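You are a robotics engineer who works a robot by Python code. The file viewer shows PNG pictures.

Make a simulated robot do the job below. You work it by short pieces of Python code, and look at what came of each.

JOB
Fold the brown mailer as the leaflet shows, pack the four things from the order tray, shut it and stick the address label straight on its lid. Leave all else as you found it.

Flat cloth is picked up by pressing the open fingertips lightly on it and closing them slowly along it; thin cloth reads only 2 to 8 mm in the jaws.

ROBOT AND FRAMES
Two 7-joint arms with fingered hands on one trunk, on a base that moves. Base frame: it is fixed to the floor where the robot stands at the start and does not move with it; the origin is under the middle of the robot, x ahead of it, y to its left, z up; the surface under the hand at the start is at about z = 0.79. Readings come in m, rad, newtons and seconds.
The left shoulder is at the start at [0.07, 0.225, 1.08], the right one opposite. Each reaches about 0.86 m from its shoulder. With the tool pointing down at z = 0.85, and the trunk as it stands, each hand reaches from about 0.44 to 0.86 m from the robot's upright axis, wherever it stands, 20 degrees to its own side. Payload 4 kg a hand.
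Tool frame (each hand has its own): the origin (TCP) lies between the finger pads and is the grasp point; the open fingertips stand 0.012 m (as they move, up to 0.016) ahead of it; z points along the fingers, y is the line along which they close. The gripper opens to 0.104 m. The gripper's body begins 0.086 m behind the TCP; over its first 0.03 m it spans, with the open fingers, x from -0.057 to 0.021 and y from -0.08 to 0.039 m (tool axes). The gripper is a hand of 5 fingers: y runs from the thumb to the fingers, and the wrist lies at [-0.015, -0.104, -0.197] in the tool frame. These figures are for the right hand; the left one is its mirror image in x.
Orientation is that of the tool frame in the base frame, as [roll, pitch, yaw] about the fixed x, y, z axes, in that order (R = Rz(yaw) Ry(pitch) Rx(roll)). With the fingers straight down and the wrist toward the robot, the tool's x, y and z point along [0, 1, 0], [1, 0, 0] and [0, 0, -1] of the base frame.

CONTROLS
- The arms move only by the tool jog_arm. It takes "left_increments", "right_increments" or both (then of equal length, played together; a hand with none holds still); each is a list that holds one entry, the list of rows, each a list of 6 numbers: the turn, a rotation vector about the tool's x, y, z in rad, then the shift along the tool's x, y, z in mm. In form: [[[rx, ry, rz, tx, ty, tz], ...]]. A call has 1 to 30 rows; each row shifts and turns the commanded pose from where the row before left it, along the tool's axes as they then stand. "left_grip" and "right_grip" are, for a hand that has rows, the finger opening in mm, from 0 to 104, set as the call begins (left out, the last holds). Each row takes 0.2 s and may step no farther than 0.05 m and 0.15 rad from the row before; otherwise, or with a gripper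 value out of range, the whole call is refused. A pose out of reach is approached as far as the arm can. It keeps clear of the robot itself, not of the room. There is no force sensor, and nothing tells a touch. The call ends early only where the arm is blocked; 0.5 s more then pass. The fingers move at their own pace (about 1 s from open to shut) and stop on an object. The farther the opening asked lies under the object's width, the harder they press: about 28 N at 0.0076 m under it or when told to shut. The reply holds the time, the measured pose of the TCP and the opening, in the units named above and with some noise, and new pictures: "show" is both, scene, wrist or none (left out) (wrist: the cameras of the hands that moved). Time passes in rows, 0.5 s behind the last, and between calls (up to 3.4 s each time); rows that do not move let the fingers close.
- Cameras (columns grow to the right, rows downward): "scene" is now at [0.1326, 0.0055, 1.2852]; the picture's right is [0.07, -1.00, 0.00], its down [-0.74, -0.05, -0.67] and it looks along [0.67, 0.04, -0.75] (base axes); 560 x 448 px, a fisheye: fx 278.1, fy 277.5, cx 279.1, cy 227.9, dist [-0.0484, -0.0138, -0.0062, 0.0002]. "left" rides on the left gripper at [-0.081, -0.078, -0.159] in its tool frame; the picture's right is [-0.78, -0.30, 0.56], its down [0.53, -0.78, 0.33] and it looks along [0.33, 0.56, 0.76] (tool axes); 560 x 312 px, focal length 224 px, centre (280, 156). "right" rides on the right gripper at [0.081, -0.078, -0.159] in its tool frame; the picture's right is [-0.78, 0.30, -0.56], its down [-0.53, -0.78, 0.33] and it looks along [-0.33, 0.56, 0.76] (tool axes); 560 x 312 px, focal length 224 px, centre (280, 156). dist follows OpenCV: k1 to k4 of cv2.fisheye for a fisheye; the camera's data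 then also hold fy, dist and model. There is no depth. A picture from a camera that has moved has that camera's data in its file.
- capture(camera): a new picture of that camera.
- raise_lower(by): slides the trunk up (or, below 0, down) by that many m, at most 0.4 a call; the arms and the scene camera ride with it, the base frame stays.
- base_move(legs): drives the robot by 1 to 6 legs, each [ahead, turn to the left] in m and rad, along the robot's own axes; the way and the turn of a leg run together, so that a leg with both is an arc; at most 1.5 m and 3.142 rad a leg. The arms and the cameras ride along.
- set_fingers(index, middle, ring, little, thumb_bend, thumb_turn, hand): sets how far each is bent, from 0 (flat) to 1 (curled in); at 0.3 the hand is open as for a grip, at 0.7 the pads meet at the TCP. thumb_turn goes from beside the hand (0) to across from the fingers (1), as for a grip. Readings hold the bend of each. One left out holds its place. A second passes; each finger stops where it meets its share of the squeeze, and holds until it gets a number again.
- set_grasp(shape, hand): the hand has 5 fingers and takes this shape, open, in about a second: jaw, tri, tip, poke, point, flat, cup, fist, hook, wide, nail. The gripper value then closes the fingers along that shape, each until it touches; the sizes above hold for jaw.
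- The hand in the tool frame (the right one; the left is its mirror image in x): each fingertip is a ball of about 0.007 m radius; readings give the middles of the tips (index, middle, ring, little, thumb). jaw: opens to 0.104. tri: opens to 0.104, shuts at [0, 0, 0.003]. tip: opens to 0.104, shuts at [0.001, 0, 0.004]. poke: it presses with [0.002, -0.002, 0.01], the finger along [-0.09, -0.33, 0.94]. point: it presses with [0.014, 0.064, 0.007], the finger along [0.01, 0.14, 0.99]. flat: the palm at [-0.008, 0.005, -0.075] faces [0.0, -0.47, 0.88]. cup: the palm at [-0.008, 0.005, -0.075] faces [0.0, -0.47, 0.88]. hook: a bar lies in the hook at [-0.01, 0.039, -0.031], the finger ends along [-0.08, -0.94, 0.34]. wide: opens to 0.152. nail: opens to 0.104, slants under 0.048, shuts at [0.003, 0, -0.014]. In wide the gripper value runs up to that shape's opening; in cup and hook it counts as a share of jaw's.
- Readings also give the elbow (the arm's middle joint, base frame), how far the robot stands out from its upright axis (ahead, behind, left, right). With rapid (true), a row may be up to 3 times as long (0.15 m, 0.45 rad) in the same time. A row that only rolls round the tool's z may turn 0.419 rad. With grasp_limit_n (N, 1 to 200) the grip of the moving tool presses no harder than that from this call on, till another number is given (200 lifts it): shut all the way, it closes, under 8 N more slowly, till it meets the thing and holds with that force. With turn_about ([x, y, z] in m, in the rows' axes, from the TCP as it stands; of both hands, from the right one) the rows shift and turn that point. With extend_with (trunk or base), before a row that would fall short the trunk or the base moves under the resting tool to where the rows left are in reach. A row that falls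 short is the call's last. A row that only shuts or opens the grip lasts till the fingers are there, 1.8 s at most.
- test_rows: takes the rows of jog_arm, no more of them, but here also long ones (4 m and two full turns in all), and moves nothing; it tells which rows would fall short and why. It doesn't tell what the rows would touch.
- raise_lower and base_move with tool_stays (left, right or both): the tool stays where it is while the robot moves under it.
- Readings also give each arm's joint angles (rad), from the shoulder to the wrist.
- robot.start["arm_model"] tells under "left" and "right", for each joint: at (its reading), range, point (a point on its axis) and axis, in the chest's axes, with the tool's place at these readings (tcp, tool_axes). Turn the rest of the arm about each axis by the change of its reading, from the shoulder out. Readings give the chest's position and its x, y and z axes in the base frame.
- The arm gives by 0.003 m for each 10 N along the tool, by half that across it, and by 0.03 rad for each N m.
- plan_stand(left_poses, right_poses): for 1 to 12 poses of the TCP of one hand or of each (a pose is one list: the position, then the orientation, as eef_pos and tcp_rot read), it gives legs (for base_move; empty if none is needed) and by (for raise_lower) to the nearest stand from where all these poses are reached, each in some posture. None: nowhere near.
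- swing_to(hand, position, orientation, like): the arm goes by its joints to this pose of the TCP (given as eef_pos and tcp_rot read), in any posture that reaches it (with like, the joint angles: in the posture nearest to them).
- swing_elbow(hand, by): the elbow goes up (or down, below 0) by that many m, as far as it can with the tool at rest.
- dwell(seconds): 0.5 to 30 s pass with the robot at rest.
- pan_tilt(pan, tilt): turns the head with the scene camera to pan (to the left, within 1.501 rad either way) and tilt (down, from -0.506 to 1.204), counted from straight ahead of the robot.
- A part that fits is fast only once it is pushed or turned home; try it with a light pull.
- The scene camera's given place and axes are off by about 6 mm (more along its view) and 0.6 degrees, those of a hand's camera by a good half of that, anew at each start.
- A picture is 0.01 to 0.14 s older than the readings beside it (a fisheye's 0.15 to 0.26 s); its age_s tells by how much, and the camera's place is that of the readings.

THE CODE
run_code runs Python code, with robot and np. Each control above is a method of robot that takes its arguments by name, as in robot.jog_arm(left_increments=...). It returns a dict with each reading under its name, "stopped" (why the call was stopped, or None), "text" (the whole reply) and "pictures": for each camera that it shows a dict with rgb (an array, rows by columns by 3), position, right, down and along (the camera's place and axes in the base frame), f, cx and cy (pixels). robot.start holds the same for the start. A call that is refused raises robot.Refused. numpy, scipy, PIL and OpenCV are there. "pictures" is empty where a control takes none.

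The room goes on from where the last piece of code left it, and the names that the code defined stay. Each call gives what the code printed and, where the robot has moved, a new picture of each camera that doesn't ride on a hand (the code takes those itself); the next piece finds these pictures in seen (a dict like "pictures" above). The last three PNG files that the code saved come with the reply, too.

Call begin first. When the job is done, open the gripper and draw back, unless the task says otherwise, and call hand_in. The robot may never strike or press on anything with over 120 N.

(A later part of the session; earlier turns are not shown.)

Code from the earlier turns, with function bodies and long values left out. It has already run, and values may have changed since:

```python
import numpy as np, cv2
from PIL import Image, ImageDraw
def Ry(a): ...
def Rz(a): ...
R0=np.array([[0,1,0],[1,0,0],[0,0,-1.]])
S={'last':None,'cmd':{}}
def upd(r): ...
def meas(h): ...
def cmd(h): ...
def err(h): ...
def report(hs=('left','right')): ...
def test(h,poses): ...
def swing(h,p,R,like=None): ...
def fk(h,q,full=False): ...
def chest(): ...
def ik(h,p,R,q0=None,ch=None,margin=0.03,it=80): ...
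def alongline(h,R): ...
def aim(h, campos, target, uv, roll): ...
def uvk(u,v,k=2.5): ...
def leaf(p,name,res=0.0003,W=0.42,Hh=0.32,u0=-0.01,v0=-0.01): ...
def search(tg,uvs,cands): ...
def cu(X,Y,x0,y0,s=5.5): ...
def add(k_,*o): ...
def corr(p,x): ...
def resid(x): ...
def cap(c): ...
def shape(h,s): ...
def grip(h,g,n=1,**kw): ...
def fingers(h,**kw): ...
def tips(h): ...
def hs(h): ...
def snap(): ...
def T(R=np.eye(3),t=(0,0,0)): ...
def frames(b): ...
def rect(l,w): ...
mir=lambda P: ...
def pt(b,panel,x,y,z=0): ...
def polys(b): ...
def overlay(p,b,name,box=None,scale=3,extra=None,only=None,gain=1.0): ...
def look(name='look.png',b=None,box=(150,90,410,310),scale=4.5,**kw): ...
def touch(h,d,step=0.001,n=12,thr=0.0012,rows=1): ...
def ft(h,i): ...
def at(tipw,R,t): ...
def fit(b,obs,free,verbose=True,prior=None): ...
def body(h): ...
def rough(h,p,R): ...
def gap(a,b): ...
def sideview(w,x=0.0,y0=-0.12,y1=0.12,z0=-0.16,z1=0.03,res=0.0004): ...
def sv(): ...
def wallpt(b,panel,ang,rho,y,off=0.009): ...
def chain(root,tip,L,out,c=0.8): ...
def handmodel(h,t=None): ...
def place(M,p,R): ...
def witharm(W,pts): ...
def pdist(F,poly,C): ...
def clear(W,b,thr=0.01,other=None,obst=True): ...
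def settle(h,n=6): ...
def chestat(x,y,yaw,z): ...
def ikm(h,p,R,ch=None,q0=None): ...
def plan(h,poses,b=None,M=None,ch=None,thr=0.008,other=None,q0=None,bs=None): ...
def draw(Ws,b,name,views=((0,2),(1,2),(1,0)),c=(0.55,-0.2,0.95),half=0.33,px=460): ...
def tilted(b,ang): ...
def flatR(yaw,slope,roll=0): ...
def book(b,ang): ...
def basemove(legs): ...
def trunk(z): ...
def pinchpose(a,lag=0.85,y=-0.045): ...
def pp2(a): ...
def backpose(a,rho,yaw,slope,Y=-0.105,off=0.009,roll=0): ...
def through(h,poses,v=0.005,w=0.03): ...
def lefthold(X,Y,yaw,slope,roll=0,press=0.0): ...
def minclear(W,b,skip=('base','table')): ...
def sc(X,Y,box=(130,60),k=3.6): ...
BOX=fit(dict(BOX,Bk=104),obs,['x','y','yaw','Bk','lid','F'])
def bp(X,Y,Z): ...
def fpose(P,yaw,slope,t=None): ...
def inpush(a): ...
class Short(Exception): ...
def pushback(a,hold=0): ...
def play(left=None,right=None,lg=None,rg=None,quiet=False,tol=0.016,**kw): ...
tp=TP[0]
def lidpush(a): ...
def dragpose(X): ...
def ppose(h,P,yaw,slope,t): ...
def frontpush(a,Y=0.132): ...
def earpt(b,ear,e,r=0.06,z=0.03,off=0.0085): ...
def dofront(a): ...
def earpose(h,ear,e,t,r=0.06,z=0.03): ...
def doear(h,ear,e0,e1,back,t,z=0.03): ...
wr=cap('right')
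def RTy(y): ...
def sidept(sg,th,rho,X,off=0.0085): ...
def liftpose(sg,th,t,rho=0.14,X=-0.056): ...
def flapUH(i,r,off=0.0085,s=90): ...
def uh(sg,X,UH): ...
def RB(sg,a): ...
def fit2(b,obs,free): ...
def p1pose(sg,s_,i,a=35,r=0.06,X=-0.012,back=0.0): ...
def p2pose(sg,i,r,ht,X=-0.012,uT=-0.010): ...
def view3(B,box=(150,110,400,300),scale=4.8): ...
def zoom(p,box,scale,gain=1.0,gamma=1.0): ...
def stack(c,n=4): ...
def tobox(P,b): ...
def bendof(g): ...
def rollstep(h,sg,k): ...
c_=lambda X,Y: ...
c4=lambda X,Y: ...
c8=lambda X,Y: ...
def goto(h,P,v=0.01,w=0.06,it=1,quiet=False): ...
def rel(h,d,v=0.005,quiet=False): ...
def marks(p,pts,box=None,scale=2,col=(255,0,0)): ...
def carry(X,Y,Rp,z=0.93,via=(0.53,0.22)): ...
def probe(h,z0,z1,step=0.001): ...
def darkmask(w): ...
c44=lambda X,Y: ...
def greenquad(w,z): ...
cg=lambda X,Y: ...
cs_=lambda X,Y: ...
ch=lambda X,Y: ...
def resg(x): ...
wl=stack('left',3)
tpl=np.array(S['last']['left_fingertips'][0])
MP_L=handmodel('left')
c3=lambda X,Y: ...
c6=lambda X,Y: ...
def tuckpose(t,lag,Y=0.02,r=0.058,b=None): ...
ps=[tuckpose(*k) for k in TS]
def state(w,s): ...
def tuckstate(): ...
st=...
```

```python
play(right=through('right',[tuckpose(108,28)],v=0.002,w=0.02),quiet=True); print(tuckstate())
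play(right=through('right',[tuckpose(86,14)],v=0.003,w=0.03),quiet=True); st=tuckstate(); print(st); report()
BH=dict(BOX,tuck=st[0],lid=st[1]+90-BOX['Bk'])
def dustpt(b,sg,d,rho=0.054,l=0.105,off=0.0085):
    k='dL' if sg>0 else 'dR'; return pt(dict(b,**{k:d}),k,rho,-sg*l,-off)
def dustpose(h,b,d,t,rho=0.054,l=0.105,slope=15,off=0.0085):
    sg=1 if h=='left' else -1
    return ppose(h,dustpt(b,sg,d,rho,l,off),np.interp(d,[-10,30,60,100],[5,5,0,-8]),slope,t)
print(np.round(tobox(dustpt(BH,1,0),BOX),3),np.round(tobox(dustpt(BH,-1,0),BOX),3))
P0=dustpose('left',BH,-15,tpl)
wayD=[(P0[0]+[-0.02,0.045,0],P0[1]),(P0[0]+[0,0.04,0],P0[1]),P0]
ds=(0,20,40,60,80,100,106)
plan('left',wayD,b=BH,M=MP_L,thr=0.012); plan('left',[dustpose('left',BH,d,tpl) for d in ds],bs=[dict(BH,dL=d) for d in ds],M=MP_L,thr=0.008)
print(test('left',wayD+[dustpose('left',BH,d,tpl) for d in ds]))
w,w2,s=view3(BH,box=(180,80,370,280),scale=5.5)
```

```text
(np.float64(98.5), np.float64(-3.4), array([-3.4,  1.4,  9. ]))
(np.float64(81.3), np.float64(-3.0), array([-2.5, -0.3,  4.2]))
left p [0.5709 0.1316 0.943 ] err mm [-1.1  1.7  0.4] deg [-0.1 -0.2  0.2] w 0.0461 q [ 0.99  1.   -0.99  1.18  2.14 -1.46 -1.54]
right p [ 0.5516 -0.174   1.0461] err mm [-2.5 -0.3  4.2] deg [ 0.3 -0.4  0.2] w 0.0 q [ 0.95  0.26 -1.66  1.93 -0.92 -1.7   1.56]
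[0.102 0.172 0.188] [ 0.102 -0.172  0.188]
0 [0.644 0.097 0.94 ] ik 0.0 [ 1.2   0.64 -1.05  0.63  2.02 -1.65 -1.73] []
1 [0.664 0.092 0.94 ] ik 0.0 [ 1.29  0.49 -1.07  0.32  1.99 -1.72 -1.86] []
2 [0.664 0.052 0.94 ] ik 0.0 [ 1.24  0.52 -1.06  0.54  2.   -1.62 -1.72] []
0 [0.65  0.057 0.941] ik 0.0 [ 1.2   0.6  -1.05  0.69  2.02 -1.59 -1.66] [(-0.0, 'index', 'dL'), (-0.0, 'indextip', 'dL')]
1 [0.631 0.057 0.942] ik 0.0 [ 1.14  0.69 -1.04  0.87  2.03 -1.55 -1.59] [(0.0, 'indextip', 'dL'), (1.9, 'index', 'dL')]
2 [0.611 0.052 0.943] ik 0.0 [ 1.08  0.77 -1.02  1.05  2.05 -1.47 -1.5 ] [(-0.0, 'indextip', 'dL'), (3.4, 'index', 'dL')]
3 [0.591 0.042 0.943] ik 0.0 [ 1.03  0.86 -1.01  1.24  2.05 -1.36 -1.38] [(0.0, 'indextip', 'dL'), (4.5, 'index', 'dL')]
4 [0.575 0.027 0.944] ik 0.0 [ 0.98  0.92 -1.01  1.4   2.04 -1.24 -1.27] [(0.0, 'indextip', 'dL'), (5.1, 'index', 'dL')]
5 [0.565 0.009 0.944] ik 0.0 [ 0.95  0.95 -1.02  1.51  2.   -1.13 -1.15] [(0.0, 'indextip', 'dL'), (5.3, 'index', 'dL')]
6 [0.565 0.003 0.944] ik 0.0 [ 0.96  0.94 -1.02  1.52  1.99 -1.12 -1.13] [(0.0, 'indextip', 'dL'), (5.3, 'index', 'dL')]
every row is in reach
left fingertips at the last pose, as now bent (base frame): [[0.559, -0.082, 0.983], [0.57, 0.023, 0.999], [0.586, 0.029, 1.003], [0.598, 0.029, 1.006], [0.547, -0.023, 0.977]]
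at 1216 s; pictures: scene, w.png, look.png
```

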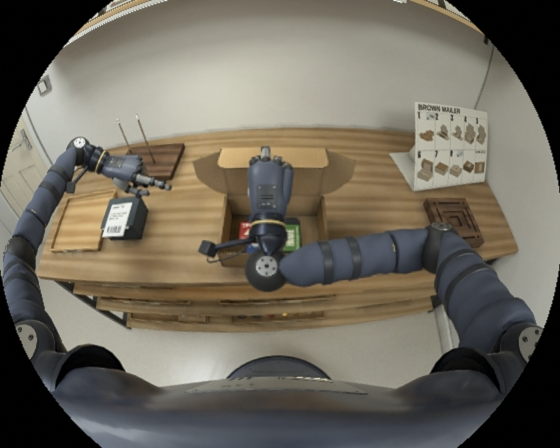

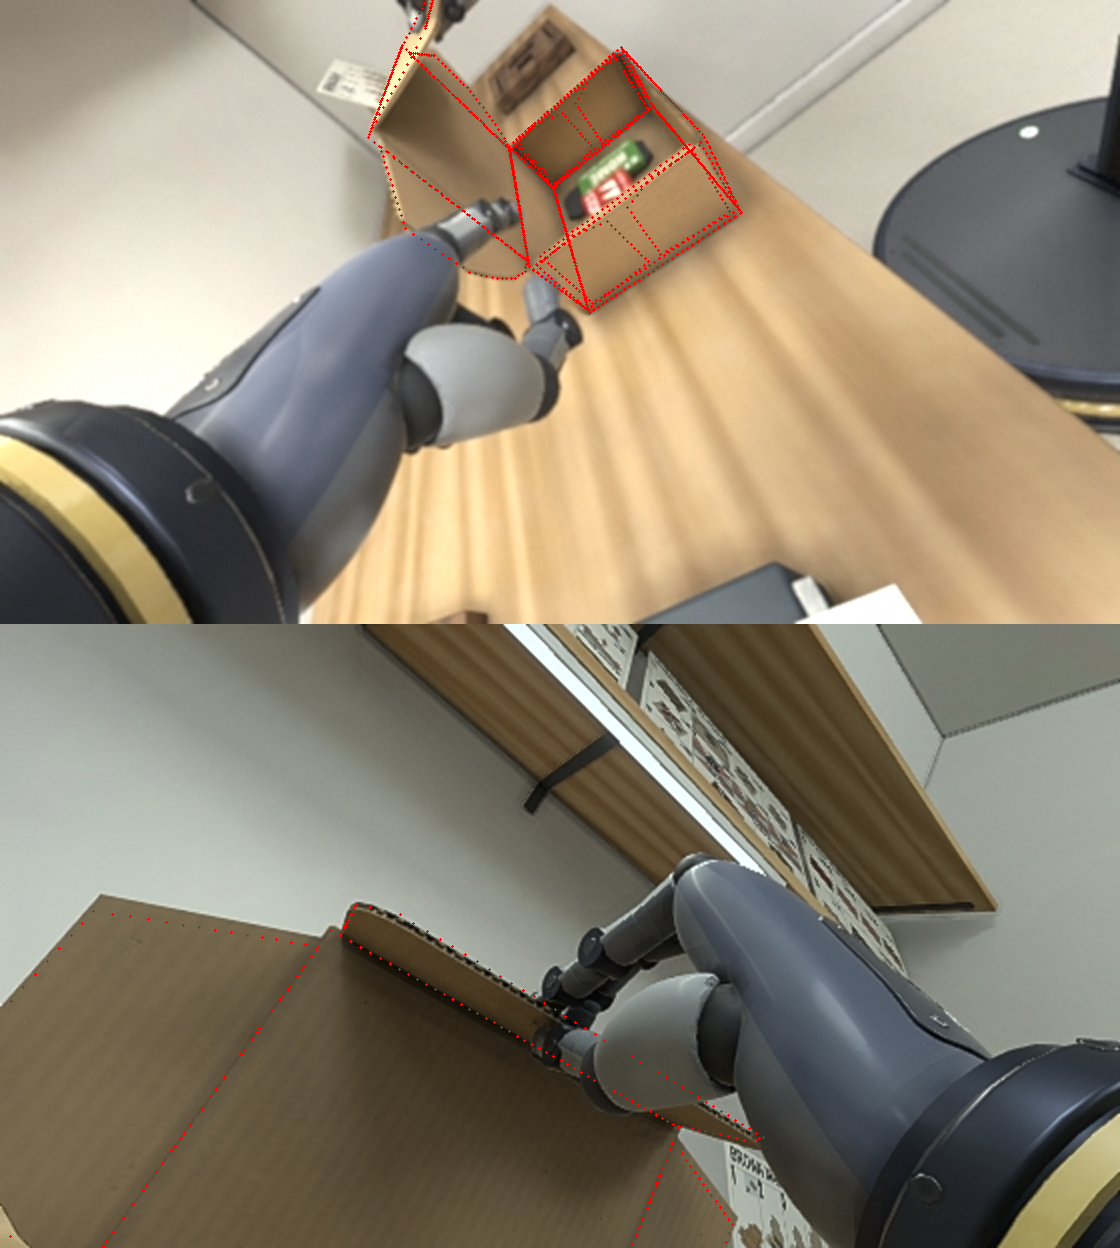

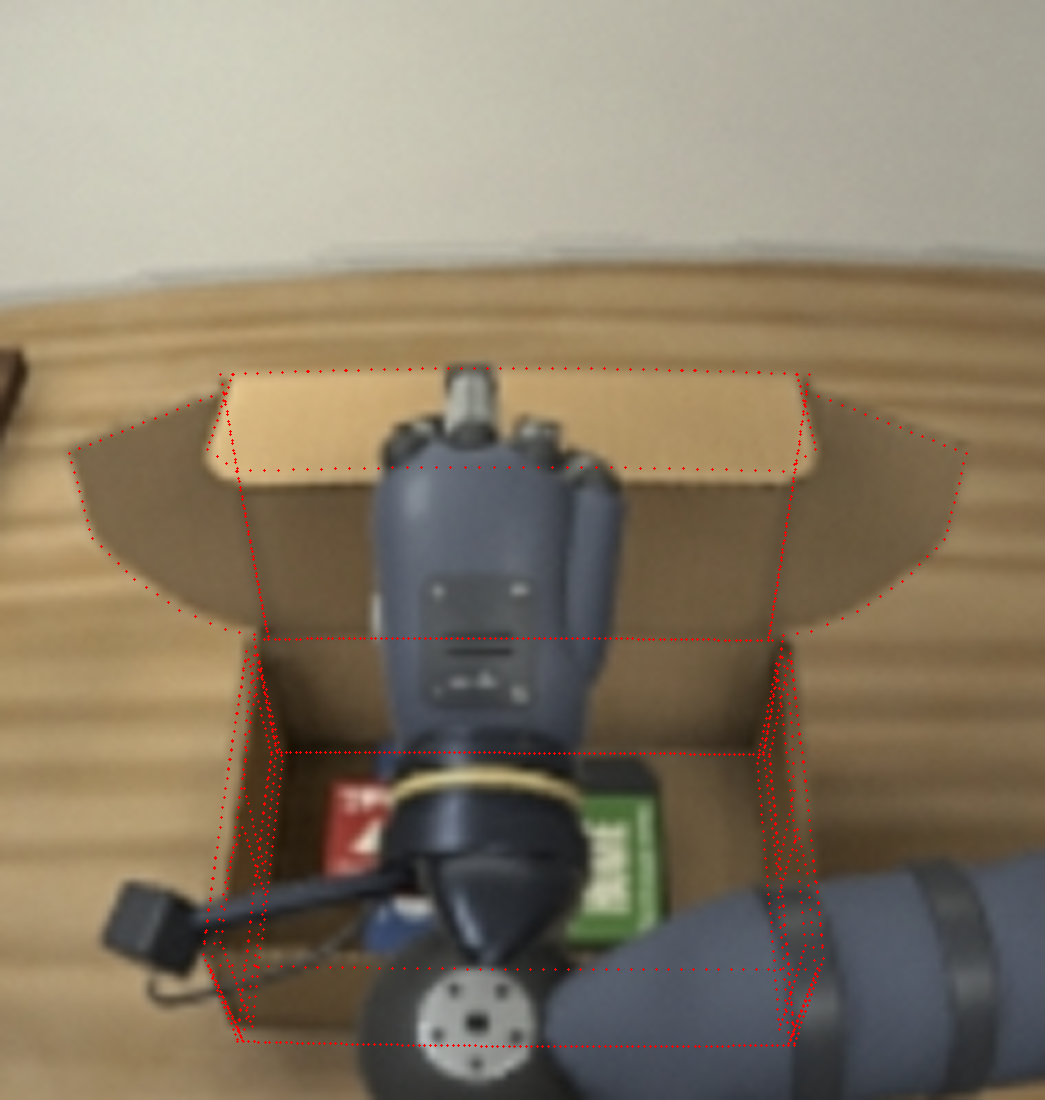

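```python
play(left=through('left',wayD,v=0.012,w=0.05)); print(np.round(tobox(tips('left')[0],BOX),4))
a_=overlay(cap('scene'),BH,None,(150,120,300,240),4)
play(left=through('left',[dustpose('left',BH,d,tpl) for d in np.linspace(-15,50,9)],v=0.004)); report()
b_=overlay(cap('scene'),dict(BH,dL=50),None,(150,120,300,240),4)
Image.fromarray(np.hstack([a_,b_])).save('z1.png')
w,w2,s=view3(dict(BH,dL=50),box=(180,80,370,280),scale=5.5)
```

```text
left p [0.6615 0.052  0.9405] err mm [-2.   0.   0.5] deg [ 0.1  0.1 -0.1] w 0.0462 q [ 1.23  0.53 -1.02  0.56  1.97 -1.63 -1.7 ]
[0.1134 0.1679 0.1879]
left p [0.6003 0.0487 0.9447] err mm [0.  1.  1.6] deg [ 0.  -0.1  0.4] w 0.0463 q [ 1.05  0.83 -1.02  1.16  2.06 -1.41 -1.43]
left p [0.6003 0.0487 0.9447] err mm [0.  1.  1.6] deg [ 0.  -0.1  0.4] w 0.0463 q [ 1.05  0.83 -1.02  1.16  2.06 -1.41 -1.43]
right p [ 0.5515 -0.1752  1.0449] err mm [-2.6 -1.5  3. ] deg [ 0.4 -0.4 -0.1] w 0.0 q [ 0.95  0.27 -1.66  1.93 -0.92 -1.7   1.56]
at 1224 s; pictures: scene, z1.png, w.png, look.png
```

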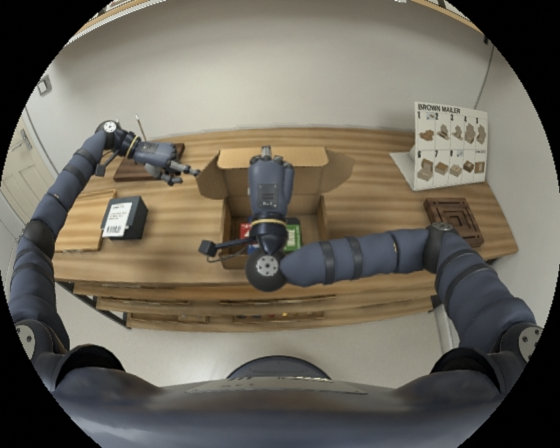

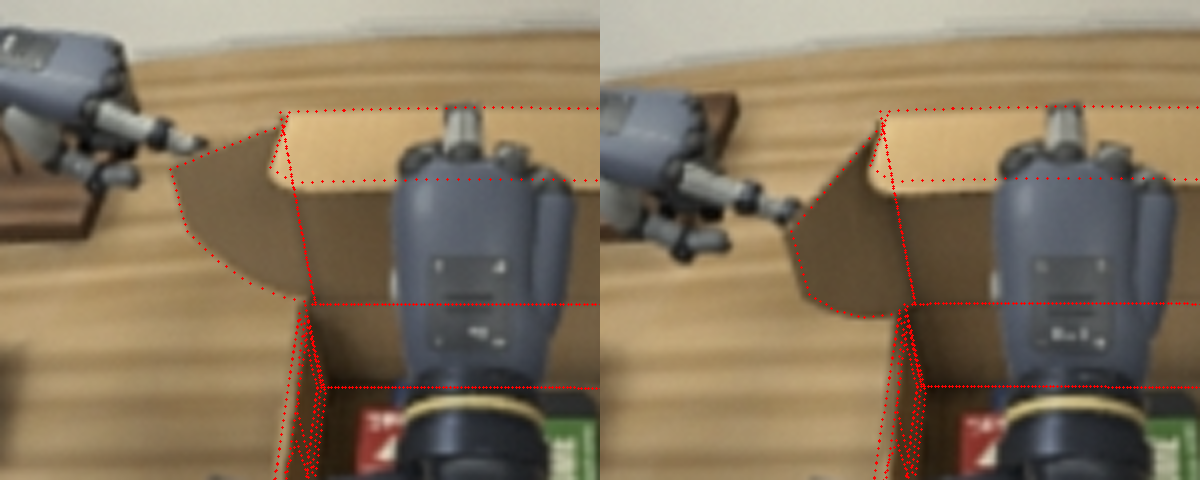

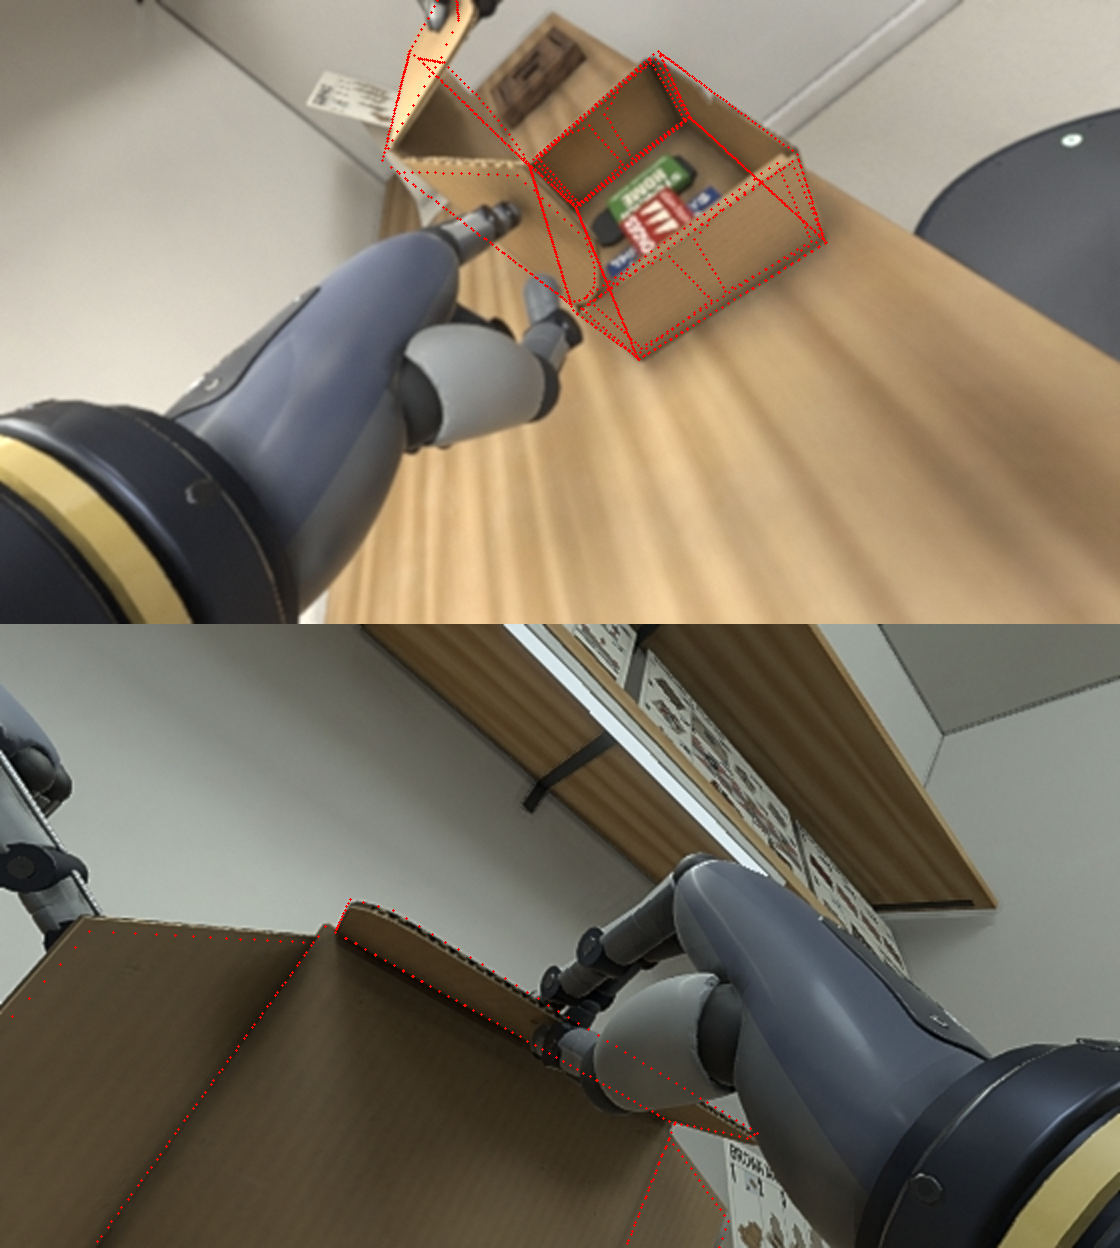

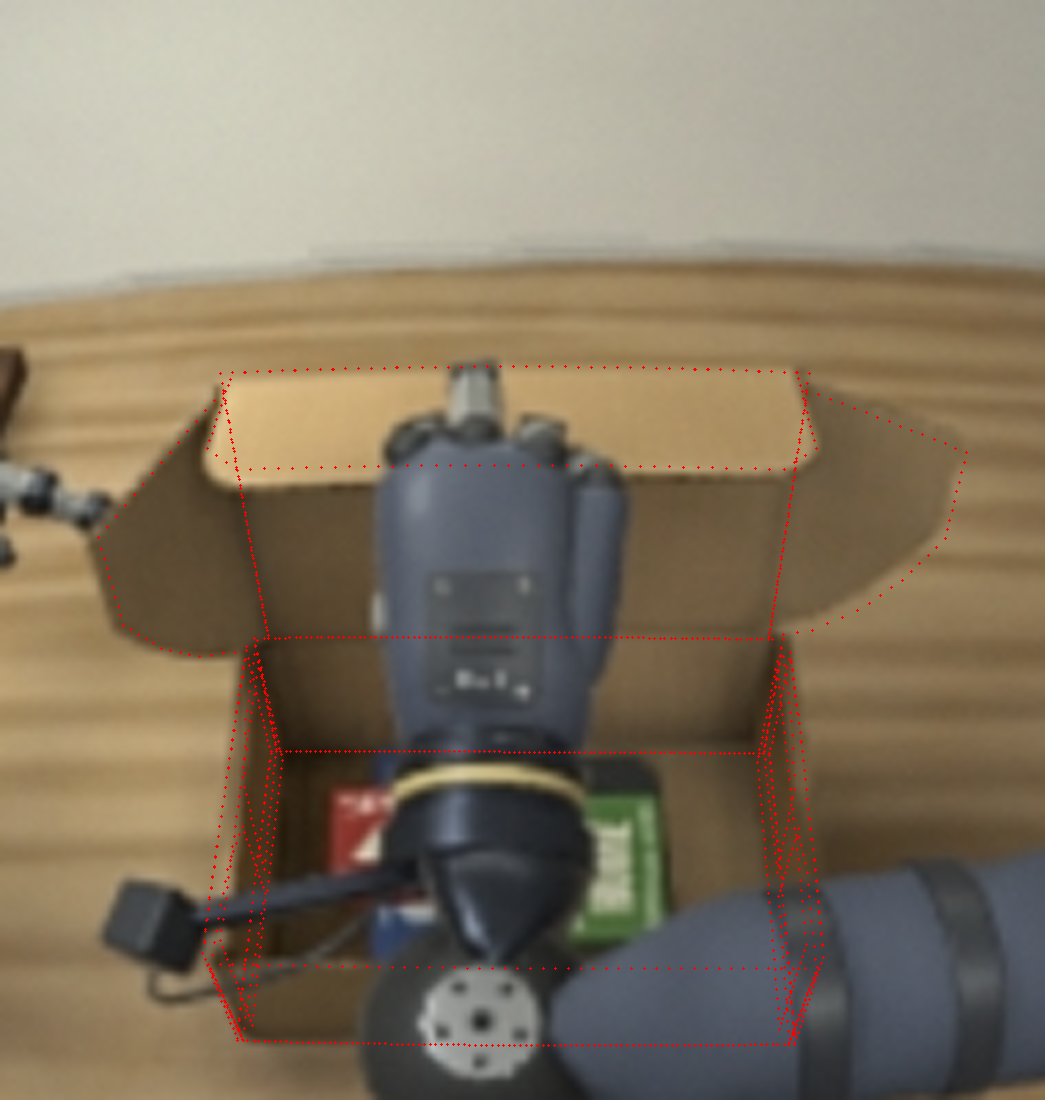

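```python
play(left=through('left',[dustpose('left',BH,d,tpl) for d in np.linspace(50,104,8)],v=0.004),quiet=True)
a_=overlay(cap('scene'),dict(BH,dL=100),None,(180,130,330,250),4)
play(left=through('left',[dustpose('left',BH,d,tpl) for d in np.linspace(104,55,6)],v=0.006),quiet=True)
rel('left',[-0.01,0.05,0],v=0.01)
b_=overlay(cap('scene'),dict(BH,dL=68),None,(180,130,330,250),4)
Image.fromarray(np.hstack([a_,b_])).save('z1.png')
# let the tuck spring back and release it
play(right=through('right',[tuckpose(68,6)],v=0.003,w=0.03),quiet=True); print(tuckstate())
grip('right',40,1)
c=cmd('right'); play(right=through('right',[(c[0]-c[1][:,2]*0.05,c[1]),(c[0]-c[1][:,2]*0.06+[0,-0.12,0.03],c[1])],v=0.012))
w,w2,s=view3(dict(BOX,tuck=68,dL=68),box=(180,110,370,280),scale=6)
```

```text
left p [0.5841 0.0945 0.9428] err mm [-1.4 -0.4 -0.4] deg [-0.3  0.   0.1] w 0.0439 q [ 1.    0.91 -0.97  1.17  2.08 -1.46 -1.5 ]
(np.float64(67.6), np.float64(-3.7), array([-0.9, -1.3,  0.8]))
right p [ 0.5063 -0.2909  1.1207] err mm [-2.3  0.2 -0.6] deg [ 0.  -0.4  0.4] w 0.0406 q [ 0.91  0.63 -1.35  2.47 -0.62 -1.67  1.28]
at 1240 s; pictures: scene, z1.png, w.png, look.png
```

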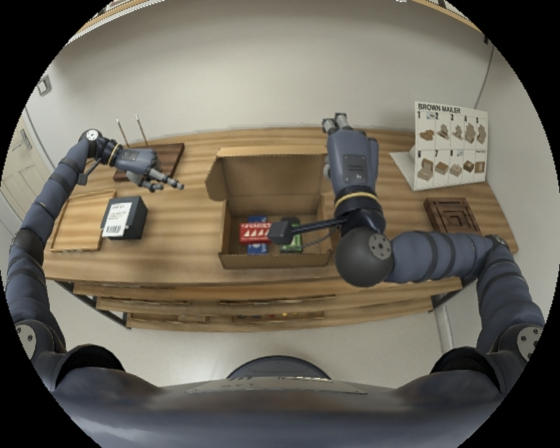

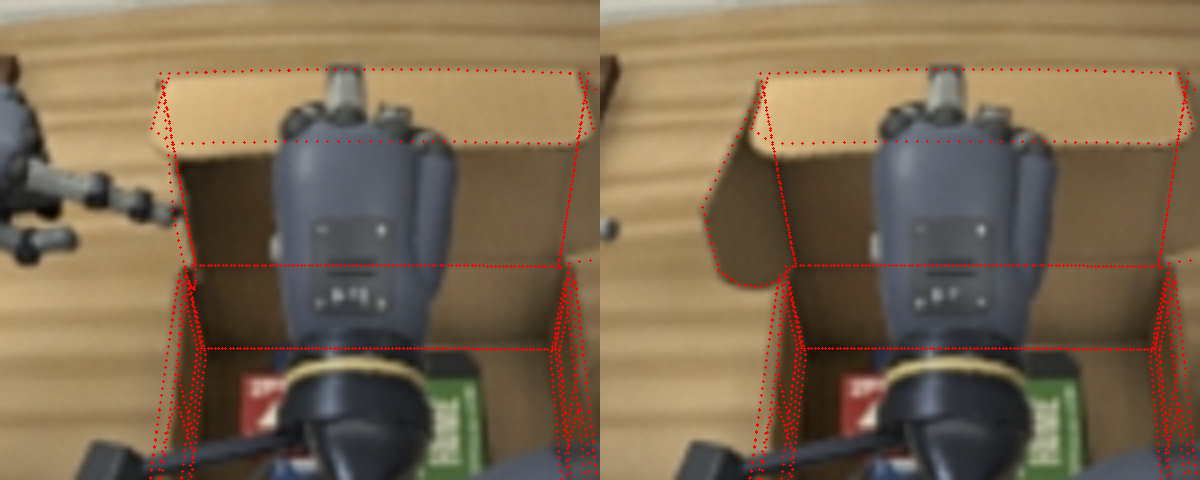

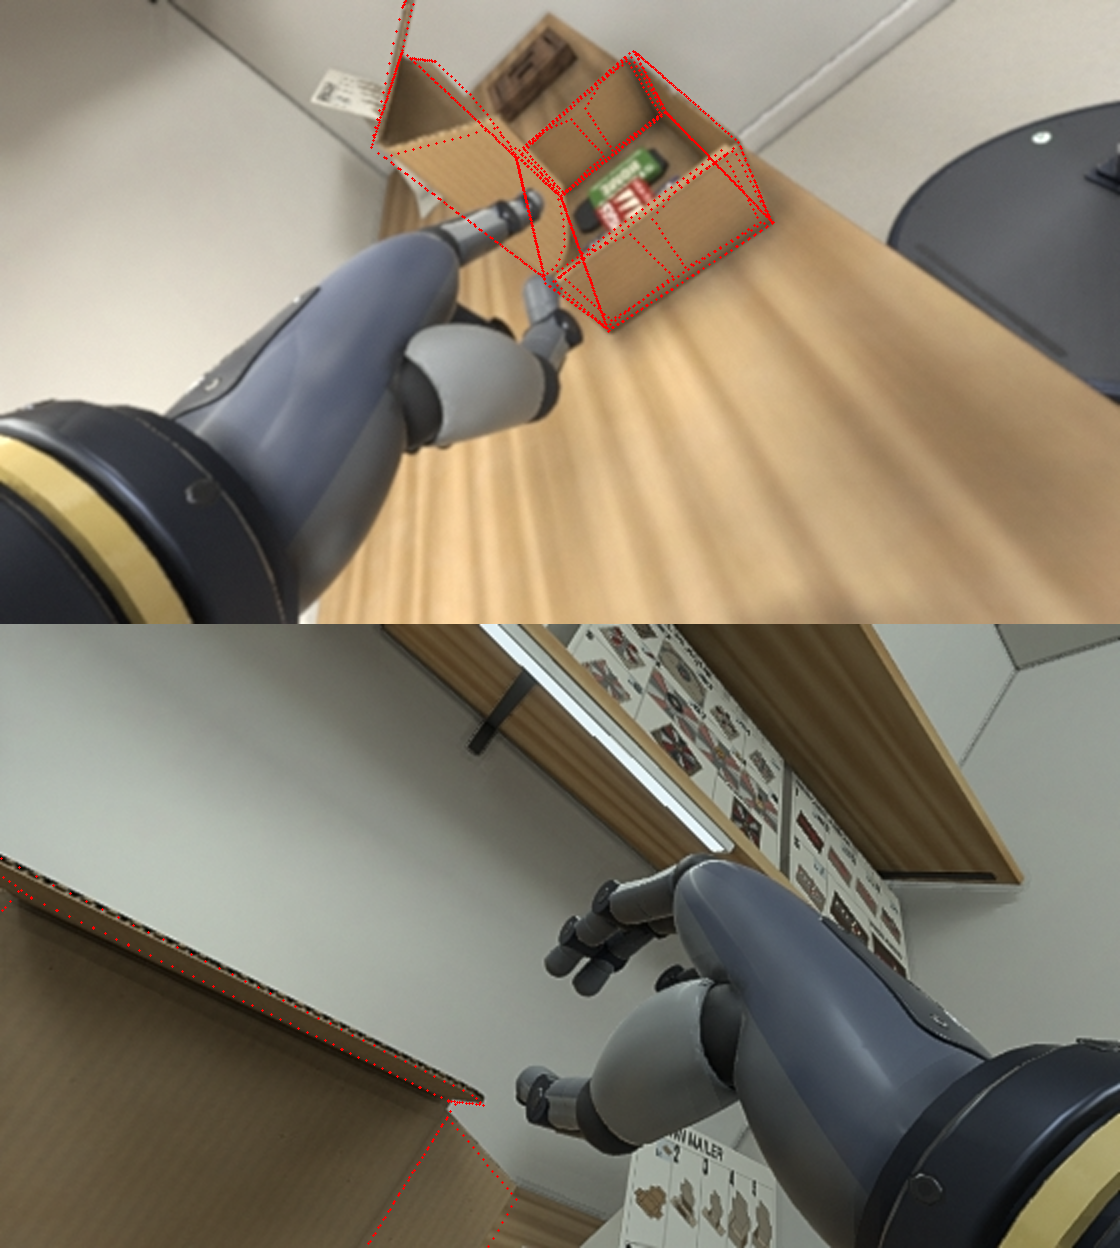

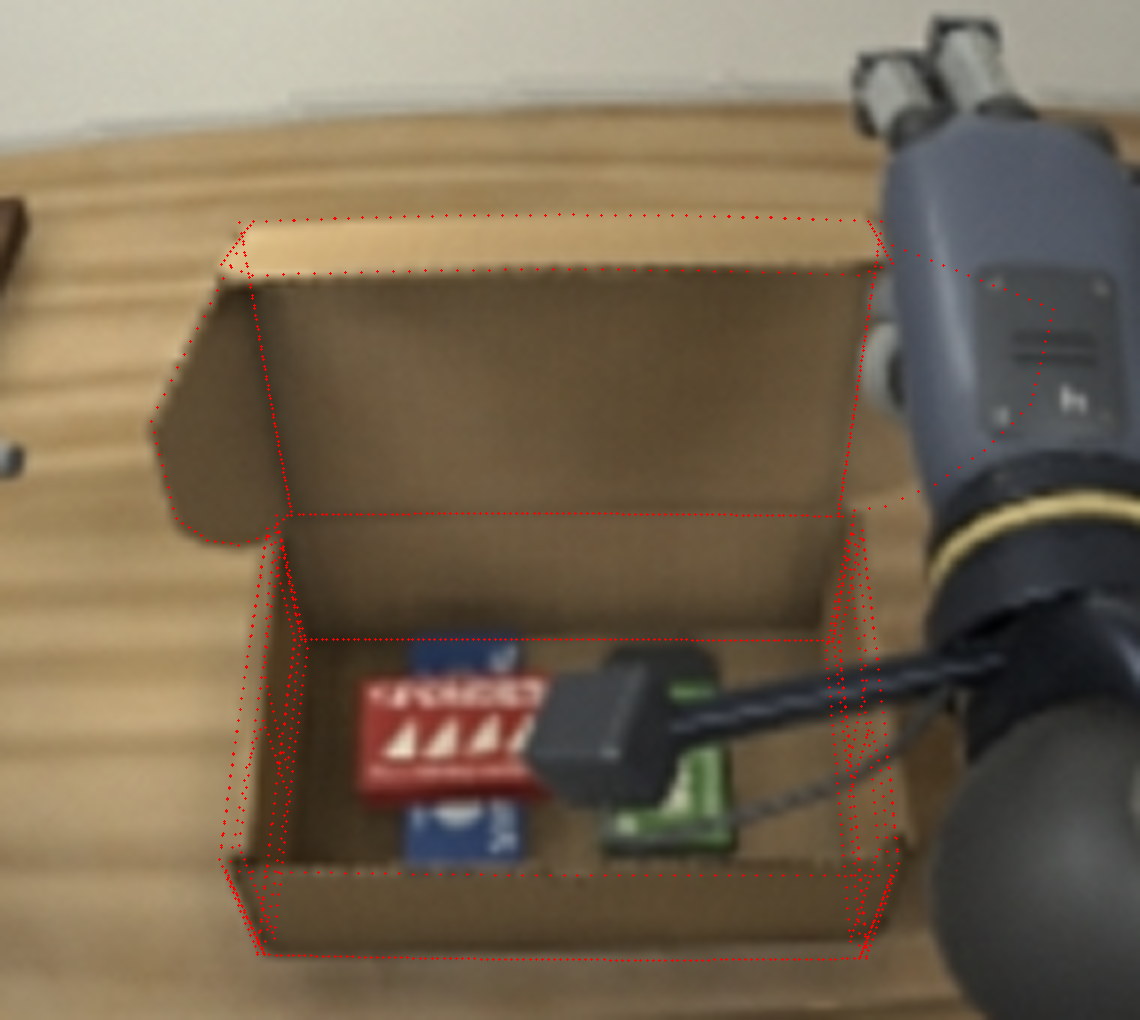

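```python
BOX.update(tuck=68,dL=67,x=0.519,y=-0.194,yaw=-1.8)
P=ppose('right',bp(0.03,-0.25,0.19),0,15,tp); c=cmd('right')
psr=[(c[0]+[-0.01,-0.14,0.0],Rz(20)@Ry(-35)@R0),(np.array([0.52,-0.50,1.02]),Rz(55)@Ry(-20)@R0),P]
plan('right',psr,thr=0.03); print(test('right',psr))
play(right=through('right',psr,v=0.02,w=0.08))
shape('right','jaw'); shape('right','point'); upd(robot.dwell(seconds=1)); fingers('right',index=0.05); settle('right'); hs('right'); tp=np.array(S['last']['right_fingertips'][0]); MP_R=handmodel('right')
wr=stack('right',2); wl=stack('left',2); s=stack('scene',2)
Image.fromarray(np.vstack([overlay(wl,BOX,None,(150,0,450,190),4),overlay(wr,BOX,None,(110,0,410,190),4)])).save('w.png'); overlay(s,BOX,'look.png',(180,110,370,280),6)
```

```text
0 [ 0.499 -0.431  1.121] ik 0.0 [ 1.11  1.5  -1.11  2.43  0.59 -0.61  1.04] []
1 [ 0.52 -0.5   1.02] ik 0.0 [ 1.08  1.37 -1.18  1.78  2.23 -0.77 -0.98] []
2 [ 0.549 -0.529  0.943] ik 0.0 [ 1.14  0.97 -1.21  1.12  2.23 -1.43 -1.59] []
right hand would fall short: row 1, 2, 3 (row 1: joint 4 at its end (1 is at the shoulder); short by 0.124 m and 0.506 rad; another posture of the arm reaches the last pose; with extend_with the robot looks for a place from which the rows are in reach)
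right fingertips at the last pose, as now bent (base frame): [[0.541, -0.503, 0.945], [0.559, -0.503, 0.945], [0.573, -0.55, 0.996], [0.584, -0.554, 1.001], [0.548, -0.557, 0.934]]
NOTE ['right hand out of reach, approached as far as the arm can: row 2 (row 2: joint 4 at its end (1 is at the shoulder); short by 0.018 m and 0.07 rad)']
right p [ 0.5071 -0.3074  1.1199] err mm [-42.3 221.7 177.4] deg [ 32.4 -34.3 -83.8] w 0.0406 q [ 0.91  0.74 -1.29  2.51 -0.49 -1.59  1.3 ]
Traceback (most recent call last):
  File "code163", line 5, in <module>
    play(right=through('right',psr,v=0.02,w=0.08))
    ~~~~^^^^^^^^^^^^^^^^^^^^^^^^^^^^^^^^^^^^^^^^^^
Short: None['right']
at 1241 s; pictures: scene
```

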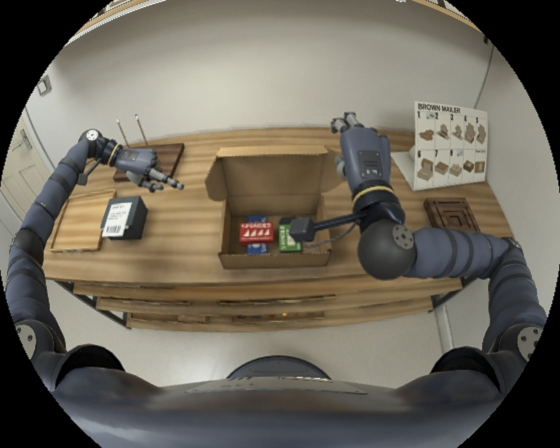

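```python
psr=[(np.array([0.53,-0.32,1.125]),Rz(10)@Ry(-25)@R0),(np.array([0.545,-0.42,1.10]),Rz(35)@Ry(-15)@R0),(np.array([0.53,-0.51,1.02]),Rz(65)@Ry(-12)@R0),P]
plan('right',psr,thr=0.03); t_=test('right',psr)
print(t_)
if 'every row' in str(t_) or t_ is None or t_ is True:
    play(right=through('right',psr,v=0.02,w=0.08))
    shape('right','jaw'); shape('right','point'); upd(robot.dwell(seconds=1)); fingers('right',index=0.05); settle('right'); hs('right'); tp=np.array(S['last']['right_fingertips'][0]); MP_R=handmodel('right')
    wr=stack('right',2); wl=stack('left',2); s=stack('scene',2)
    Image.fromarray(np.vstack([overlay(wl,BOX,None,(150,0,450,190),4),overlay(wr,BOX,None,(110,0,410,190),4)])).save('w.png'); overlay(s,BOX,'look.png',(180,110,370,280),6)
```

```text
0 [ 0.53  -0.32   1.125] ik 0.0 [ 1.18  0.82 -1.    2.35  0.58 -1.47  1.07] []
1 [ 0.545 -0.42   1.1  ] ik 0.0 [ 1.15  1.17 -0.95  2.04  1.39 -0.95  0.17] []
2 [ 0.53 -0.51  1.02] ik 0.0 [ 0.99  1.2  -0.92  1.61  2.06 -1.13 -0.98] []
3 [ 0.549 -0.529  0.943] ik 0.0 [ 1.01  0.93 -0.97  1.12  2.09 -1.5  -1.54] []
every row is in reach
right fingertips at the last pose, as now bent (base frame): [[0.54, -0.504, 0.946], [0.558, -0.504, 0.946], [0.573, -0.551, 0.997], [0.584, -0.555, 1.002], [0.547, -0.558, 0.935]]
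NOTE ['right hand out of reach, approached as far as the arm can: row 2 (row 2: joint 4 at its end (1 is at the shoulder); short by 0.003 m and 0.07 rad)']
right p [ 0.5122 -0.309   1.1205] err mm [-37.2 220.1 178. ] deg [ 29.2 -30.9 -83.5] w 0.0406 q [ 0.95  0.76 -1.26  2.51 -0.35 -1.57  1.29]
Traceback (most recent call last):
  File "code164", line 5, in <module>
    play(right=through('right',psr,v=0.02,w=0.08))
    ~~~~^^^^^^^^^^^^^^^^^^^^^^^^^^^^^^^^^^^^^^^^^^
Short: None['right']
at 1242 s; pictures: scene
```

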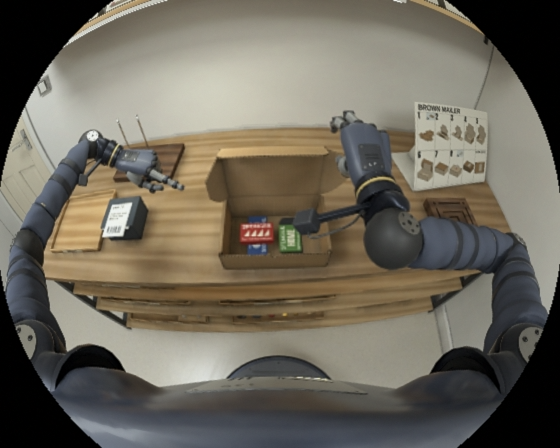

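```python
rel('right',[0.035,0.0,0.025],v=0.01)
psr=[(np.array([0.555,-0.325,1.14]),Rz(10)@Ry(-25)@R0)]+psr[1:]
print(test('right',psr))
play(right=through('right',psr,v=0.02,w=0.08))
shape('right','jaw'); shape('right','point'); upd(robot.dwell(seconds=1)); fingers('right',index=0.05); settle('right'); hs('right'); tp=np.array(S['last']['right_fingertips'][0]); MP_R=handmodel('right')
wr=stack('right',2); wl=stack('left',2); s=stack('scene',2)
Image.fromarray(np.vstack([overlay(wl,BOX,None,(150,0,450,190),4),overlay(wr,BOX,None,(110,0,410,190),4)])).save('w.png'); overlay(s,BOX,'look.png',(180,110,370,280),6)
```

```text
right p [ 0.5472 -0.3088  1.1459] err mm [0.  0.2 0.4] deg [-0.  -0.   0.1] w 0.0406 q [ 1.02  0.74 -1.18  2.42 -0.22 -1.5   1.26]
every row is in reach
right fingertips at the last pose, as now bent (base frame): [[0.541, -0.502, 0.945], [0.559, -0.503, 0.945], [0.574, -0.55, 0.996], [0.585, -0.554, 1.001], [0.548, -0.556, 0.933]]
right p [ 0.5494 -0.529   0.942 ] err mm [ 0.   0.1 -0.5] deg [0.2 0.1 0.2] w 0.0406 q [ 1.    0.92 -0.94  1.11  2.08 -1.52 -1.54]
fingers 0.0463 [0.05, 1.0, 1.0, 1.0, 0.99, 0.88] 
   [[0.01, 0.0912, -0.019], [-0.0097, -0.0071, -0.0571], [-0.0251, -0.0083, -0.0626], [-0.0367, -0.0102, -0.0658], [0.0181, 0.0309, -0.0268]]
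at 1256 s; pictures: scene, w.png, look.png
```

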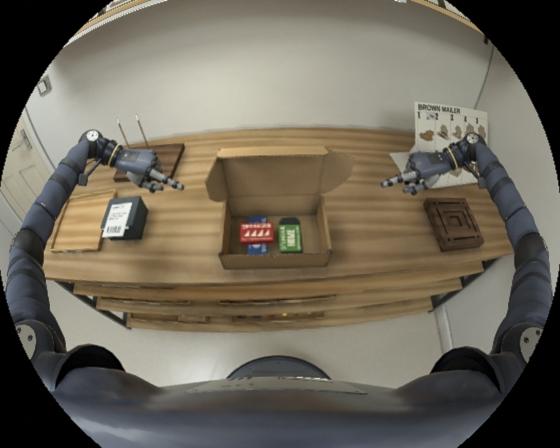

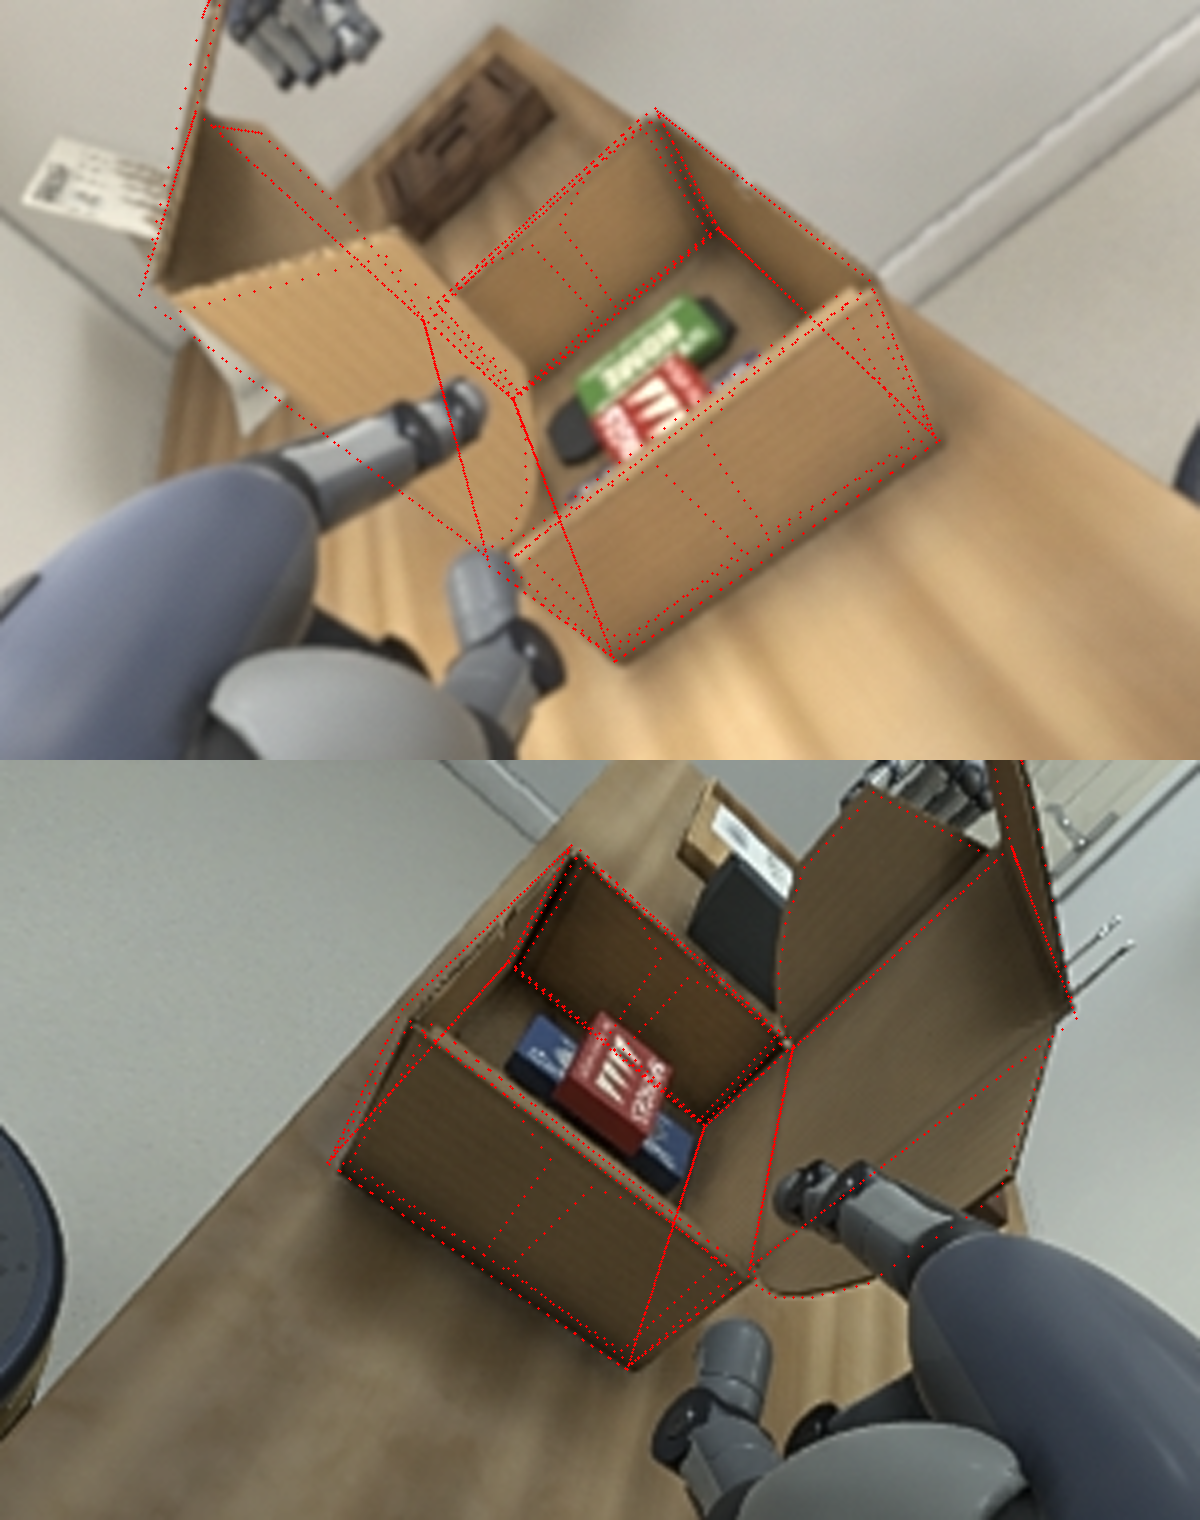

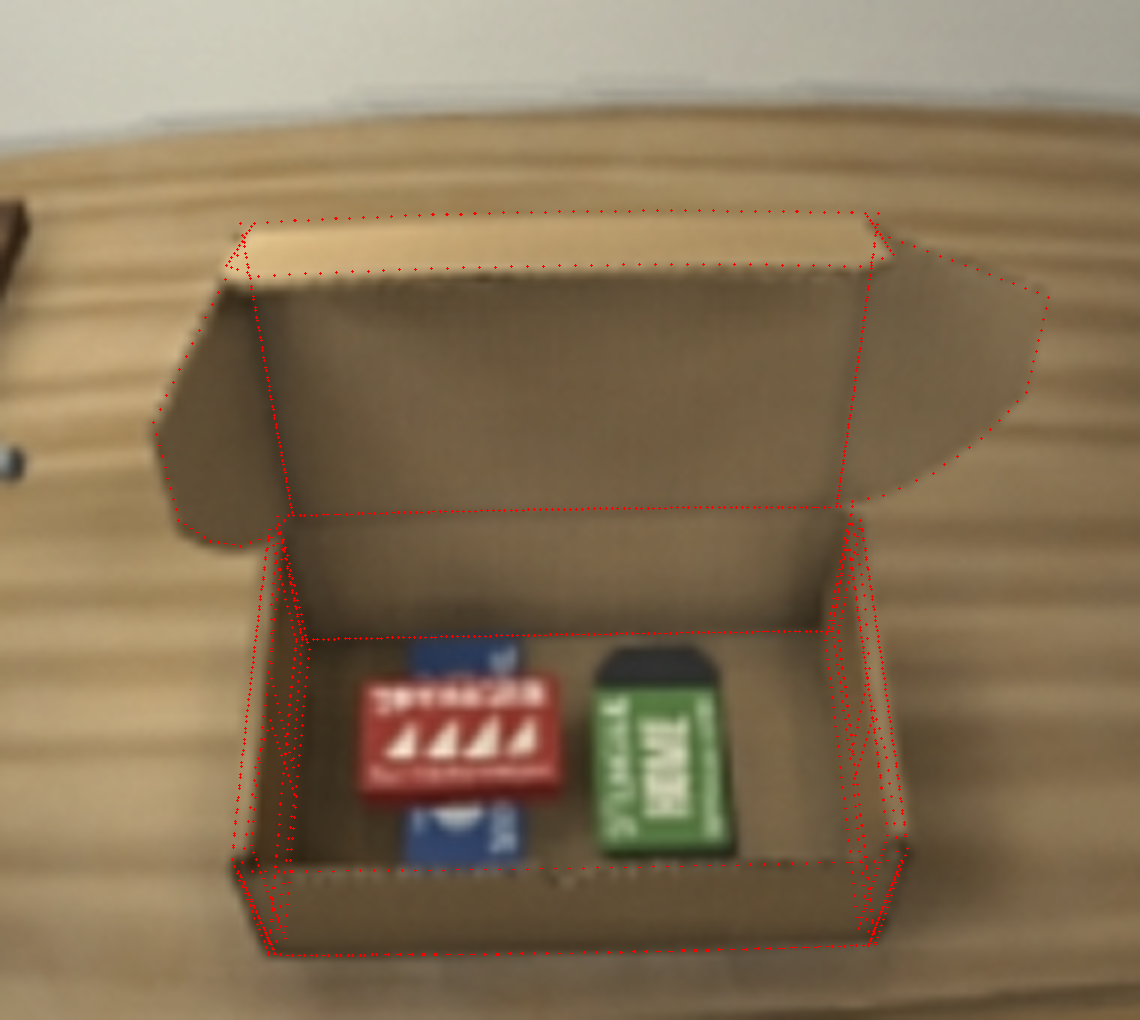

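```python
BOX.update(tuck=69)
PT=tuckpose(69,17,Y=-0.02); dirn=pt(BOX,'tuck',0.1,0,0)-pt(BOX,'tuck',0.0,0,0); dirn/=np.linalg.norm(dirn)
pre=(PT[0]+dirn*0.04,PT[1])
psl=[(np.array([0.56,0.09,1.02]),Rz(-70)@Ry(-12)@R0),(np.array([0.55,0.0,1.11]),Rz(-35)@Ry(-15)@R0),(np.array([0.545,-0.14,1.125]),Rz(-8)@Ry(-30)@R0),pre]
plan('left',psl+[PT],thr=0.02,M=MP_L); t_=test('left',psl+[PT]); print(t_)
```

```text
0 [0.56 0.09 1.02] ik 0.0 [ 1.01  1.21 -0.96  1.65  2.04 -1.08 -0.93] []
1 [0.55 0.   1.11] ik 0.0 [ 1.24  1.19 -1.03  2.15  1.25 -0.99  0.43] []
2 [ 0.545 -0.14   1.125] ik 0.0 [ 1.28  0.59 -1.21  2.31  0.33 -1.7   1.29] []
3 [ 0.525 -0.214  1.076] ik 0.0 [ 1.17  0.29 -1.59  2.19 -0.34 -1.91  1.48] []
4 [ 0.562 -0.215  1.059] ik 0.0 [ 1.17  0.32 -1.59  2.08 -0.33 -1.78  1.53] []
every row is in reach
left fingertips at the last pose, as now bent (base frame): [[0.605, -0.241, 1.138], [0.512, -0.205, 1.093], [0.507, -0.189, 1.094], [0.506, -0.177, 1.096], [0.56, -0.233, 1.1]]
at 1256 s; pictures: scene
```

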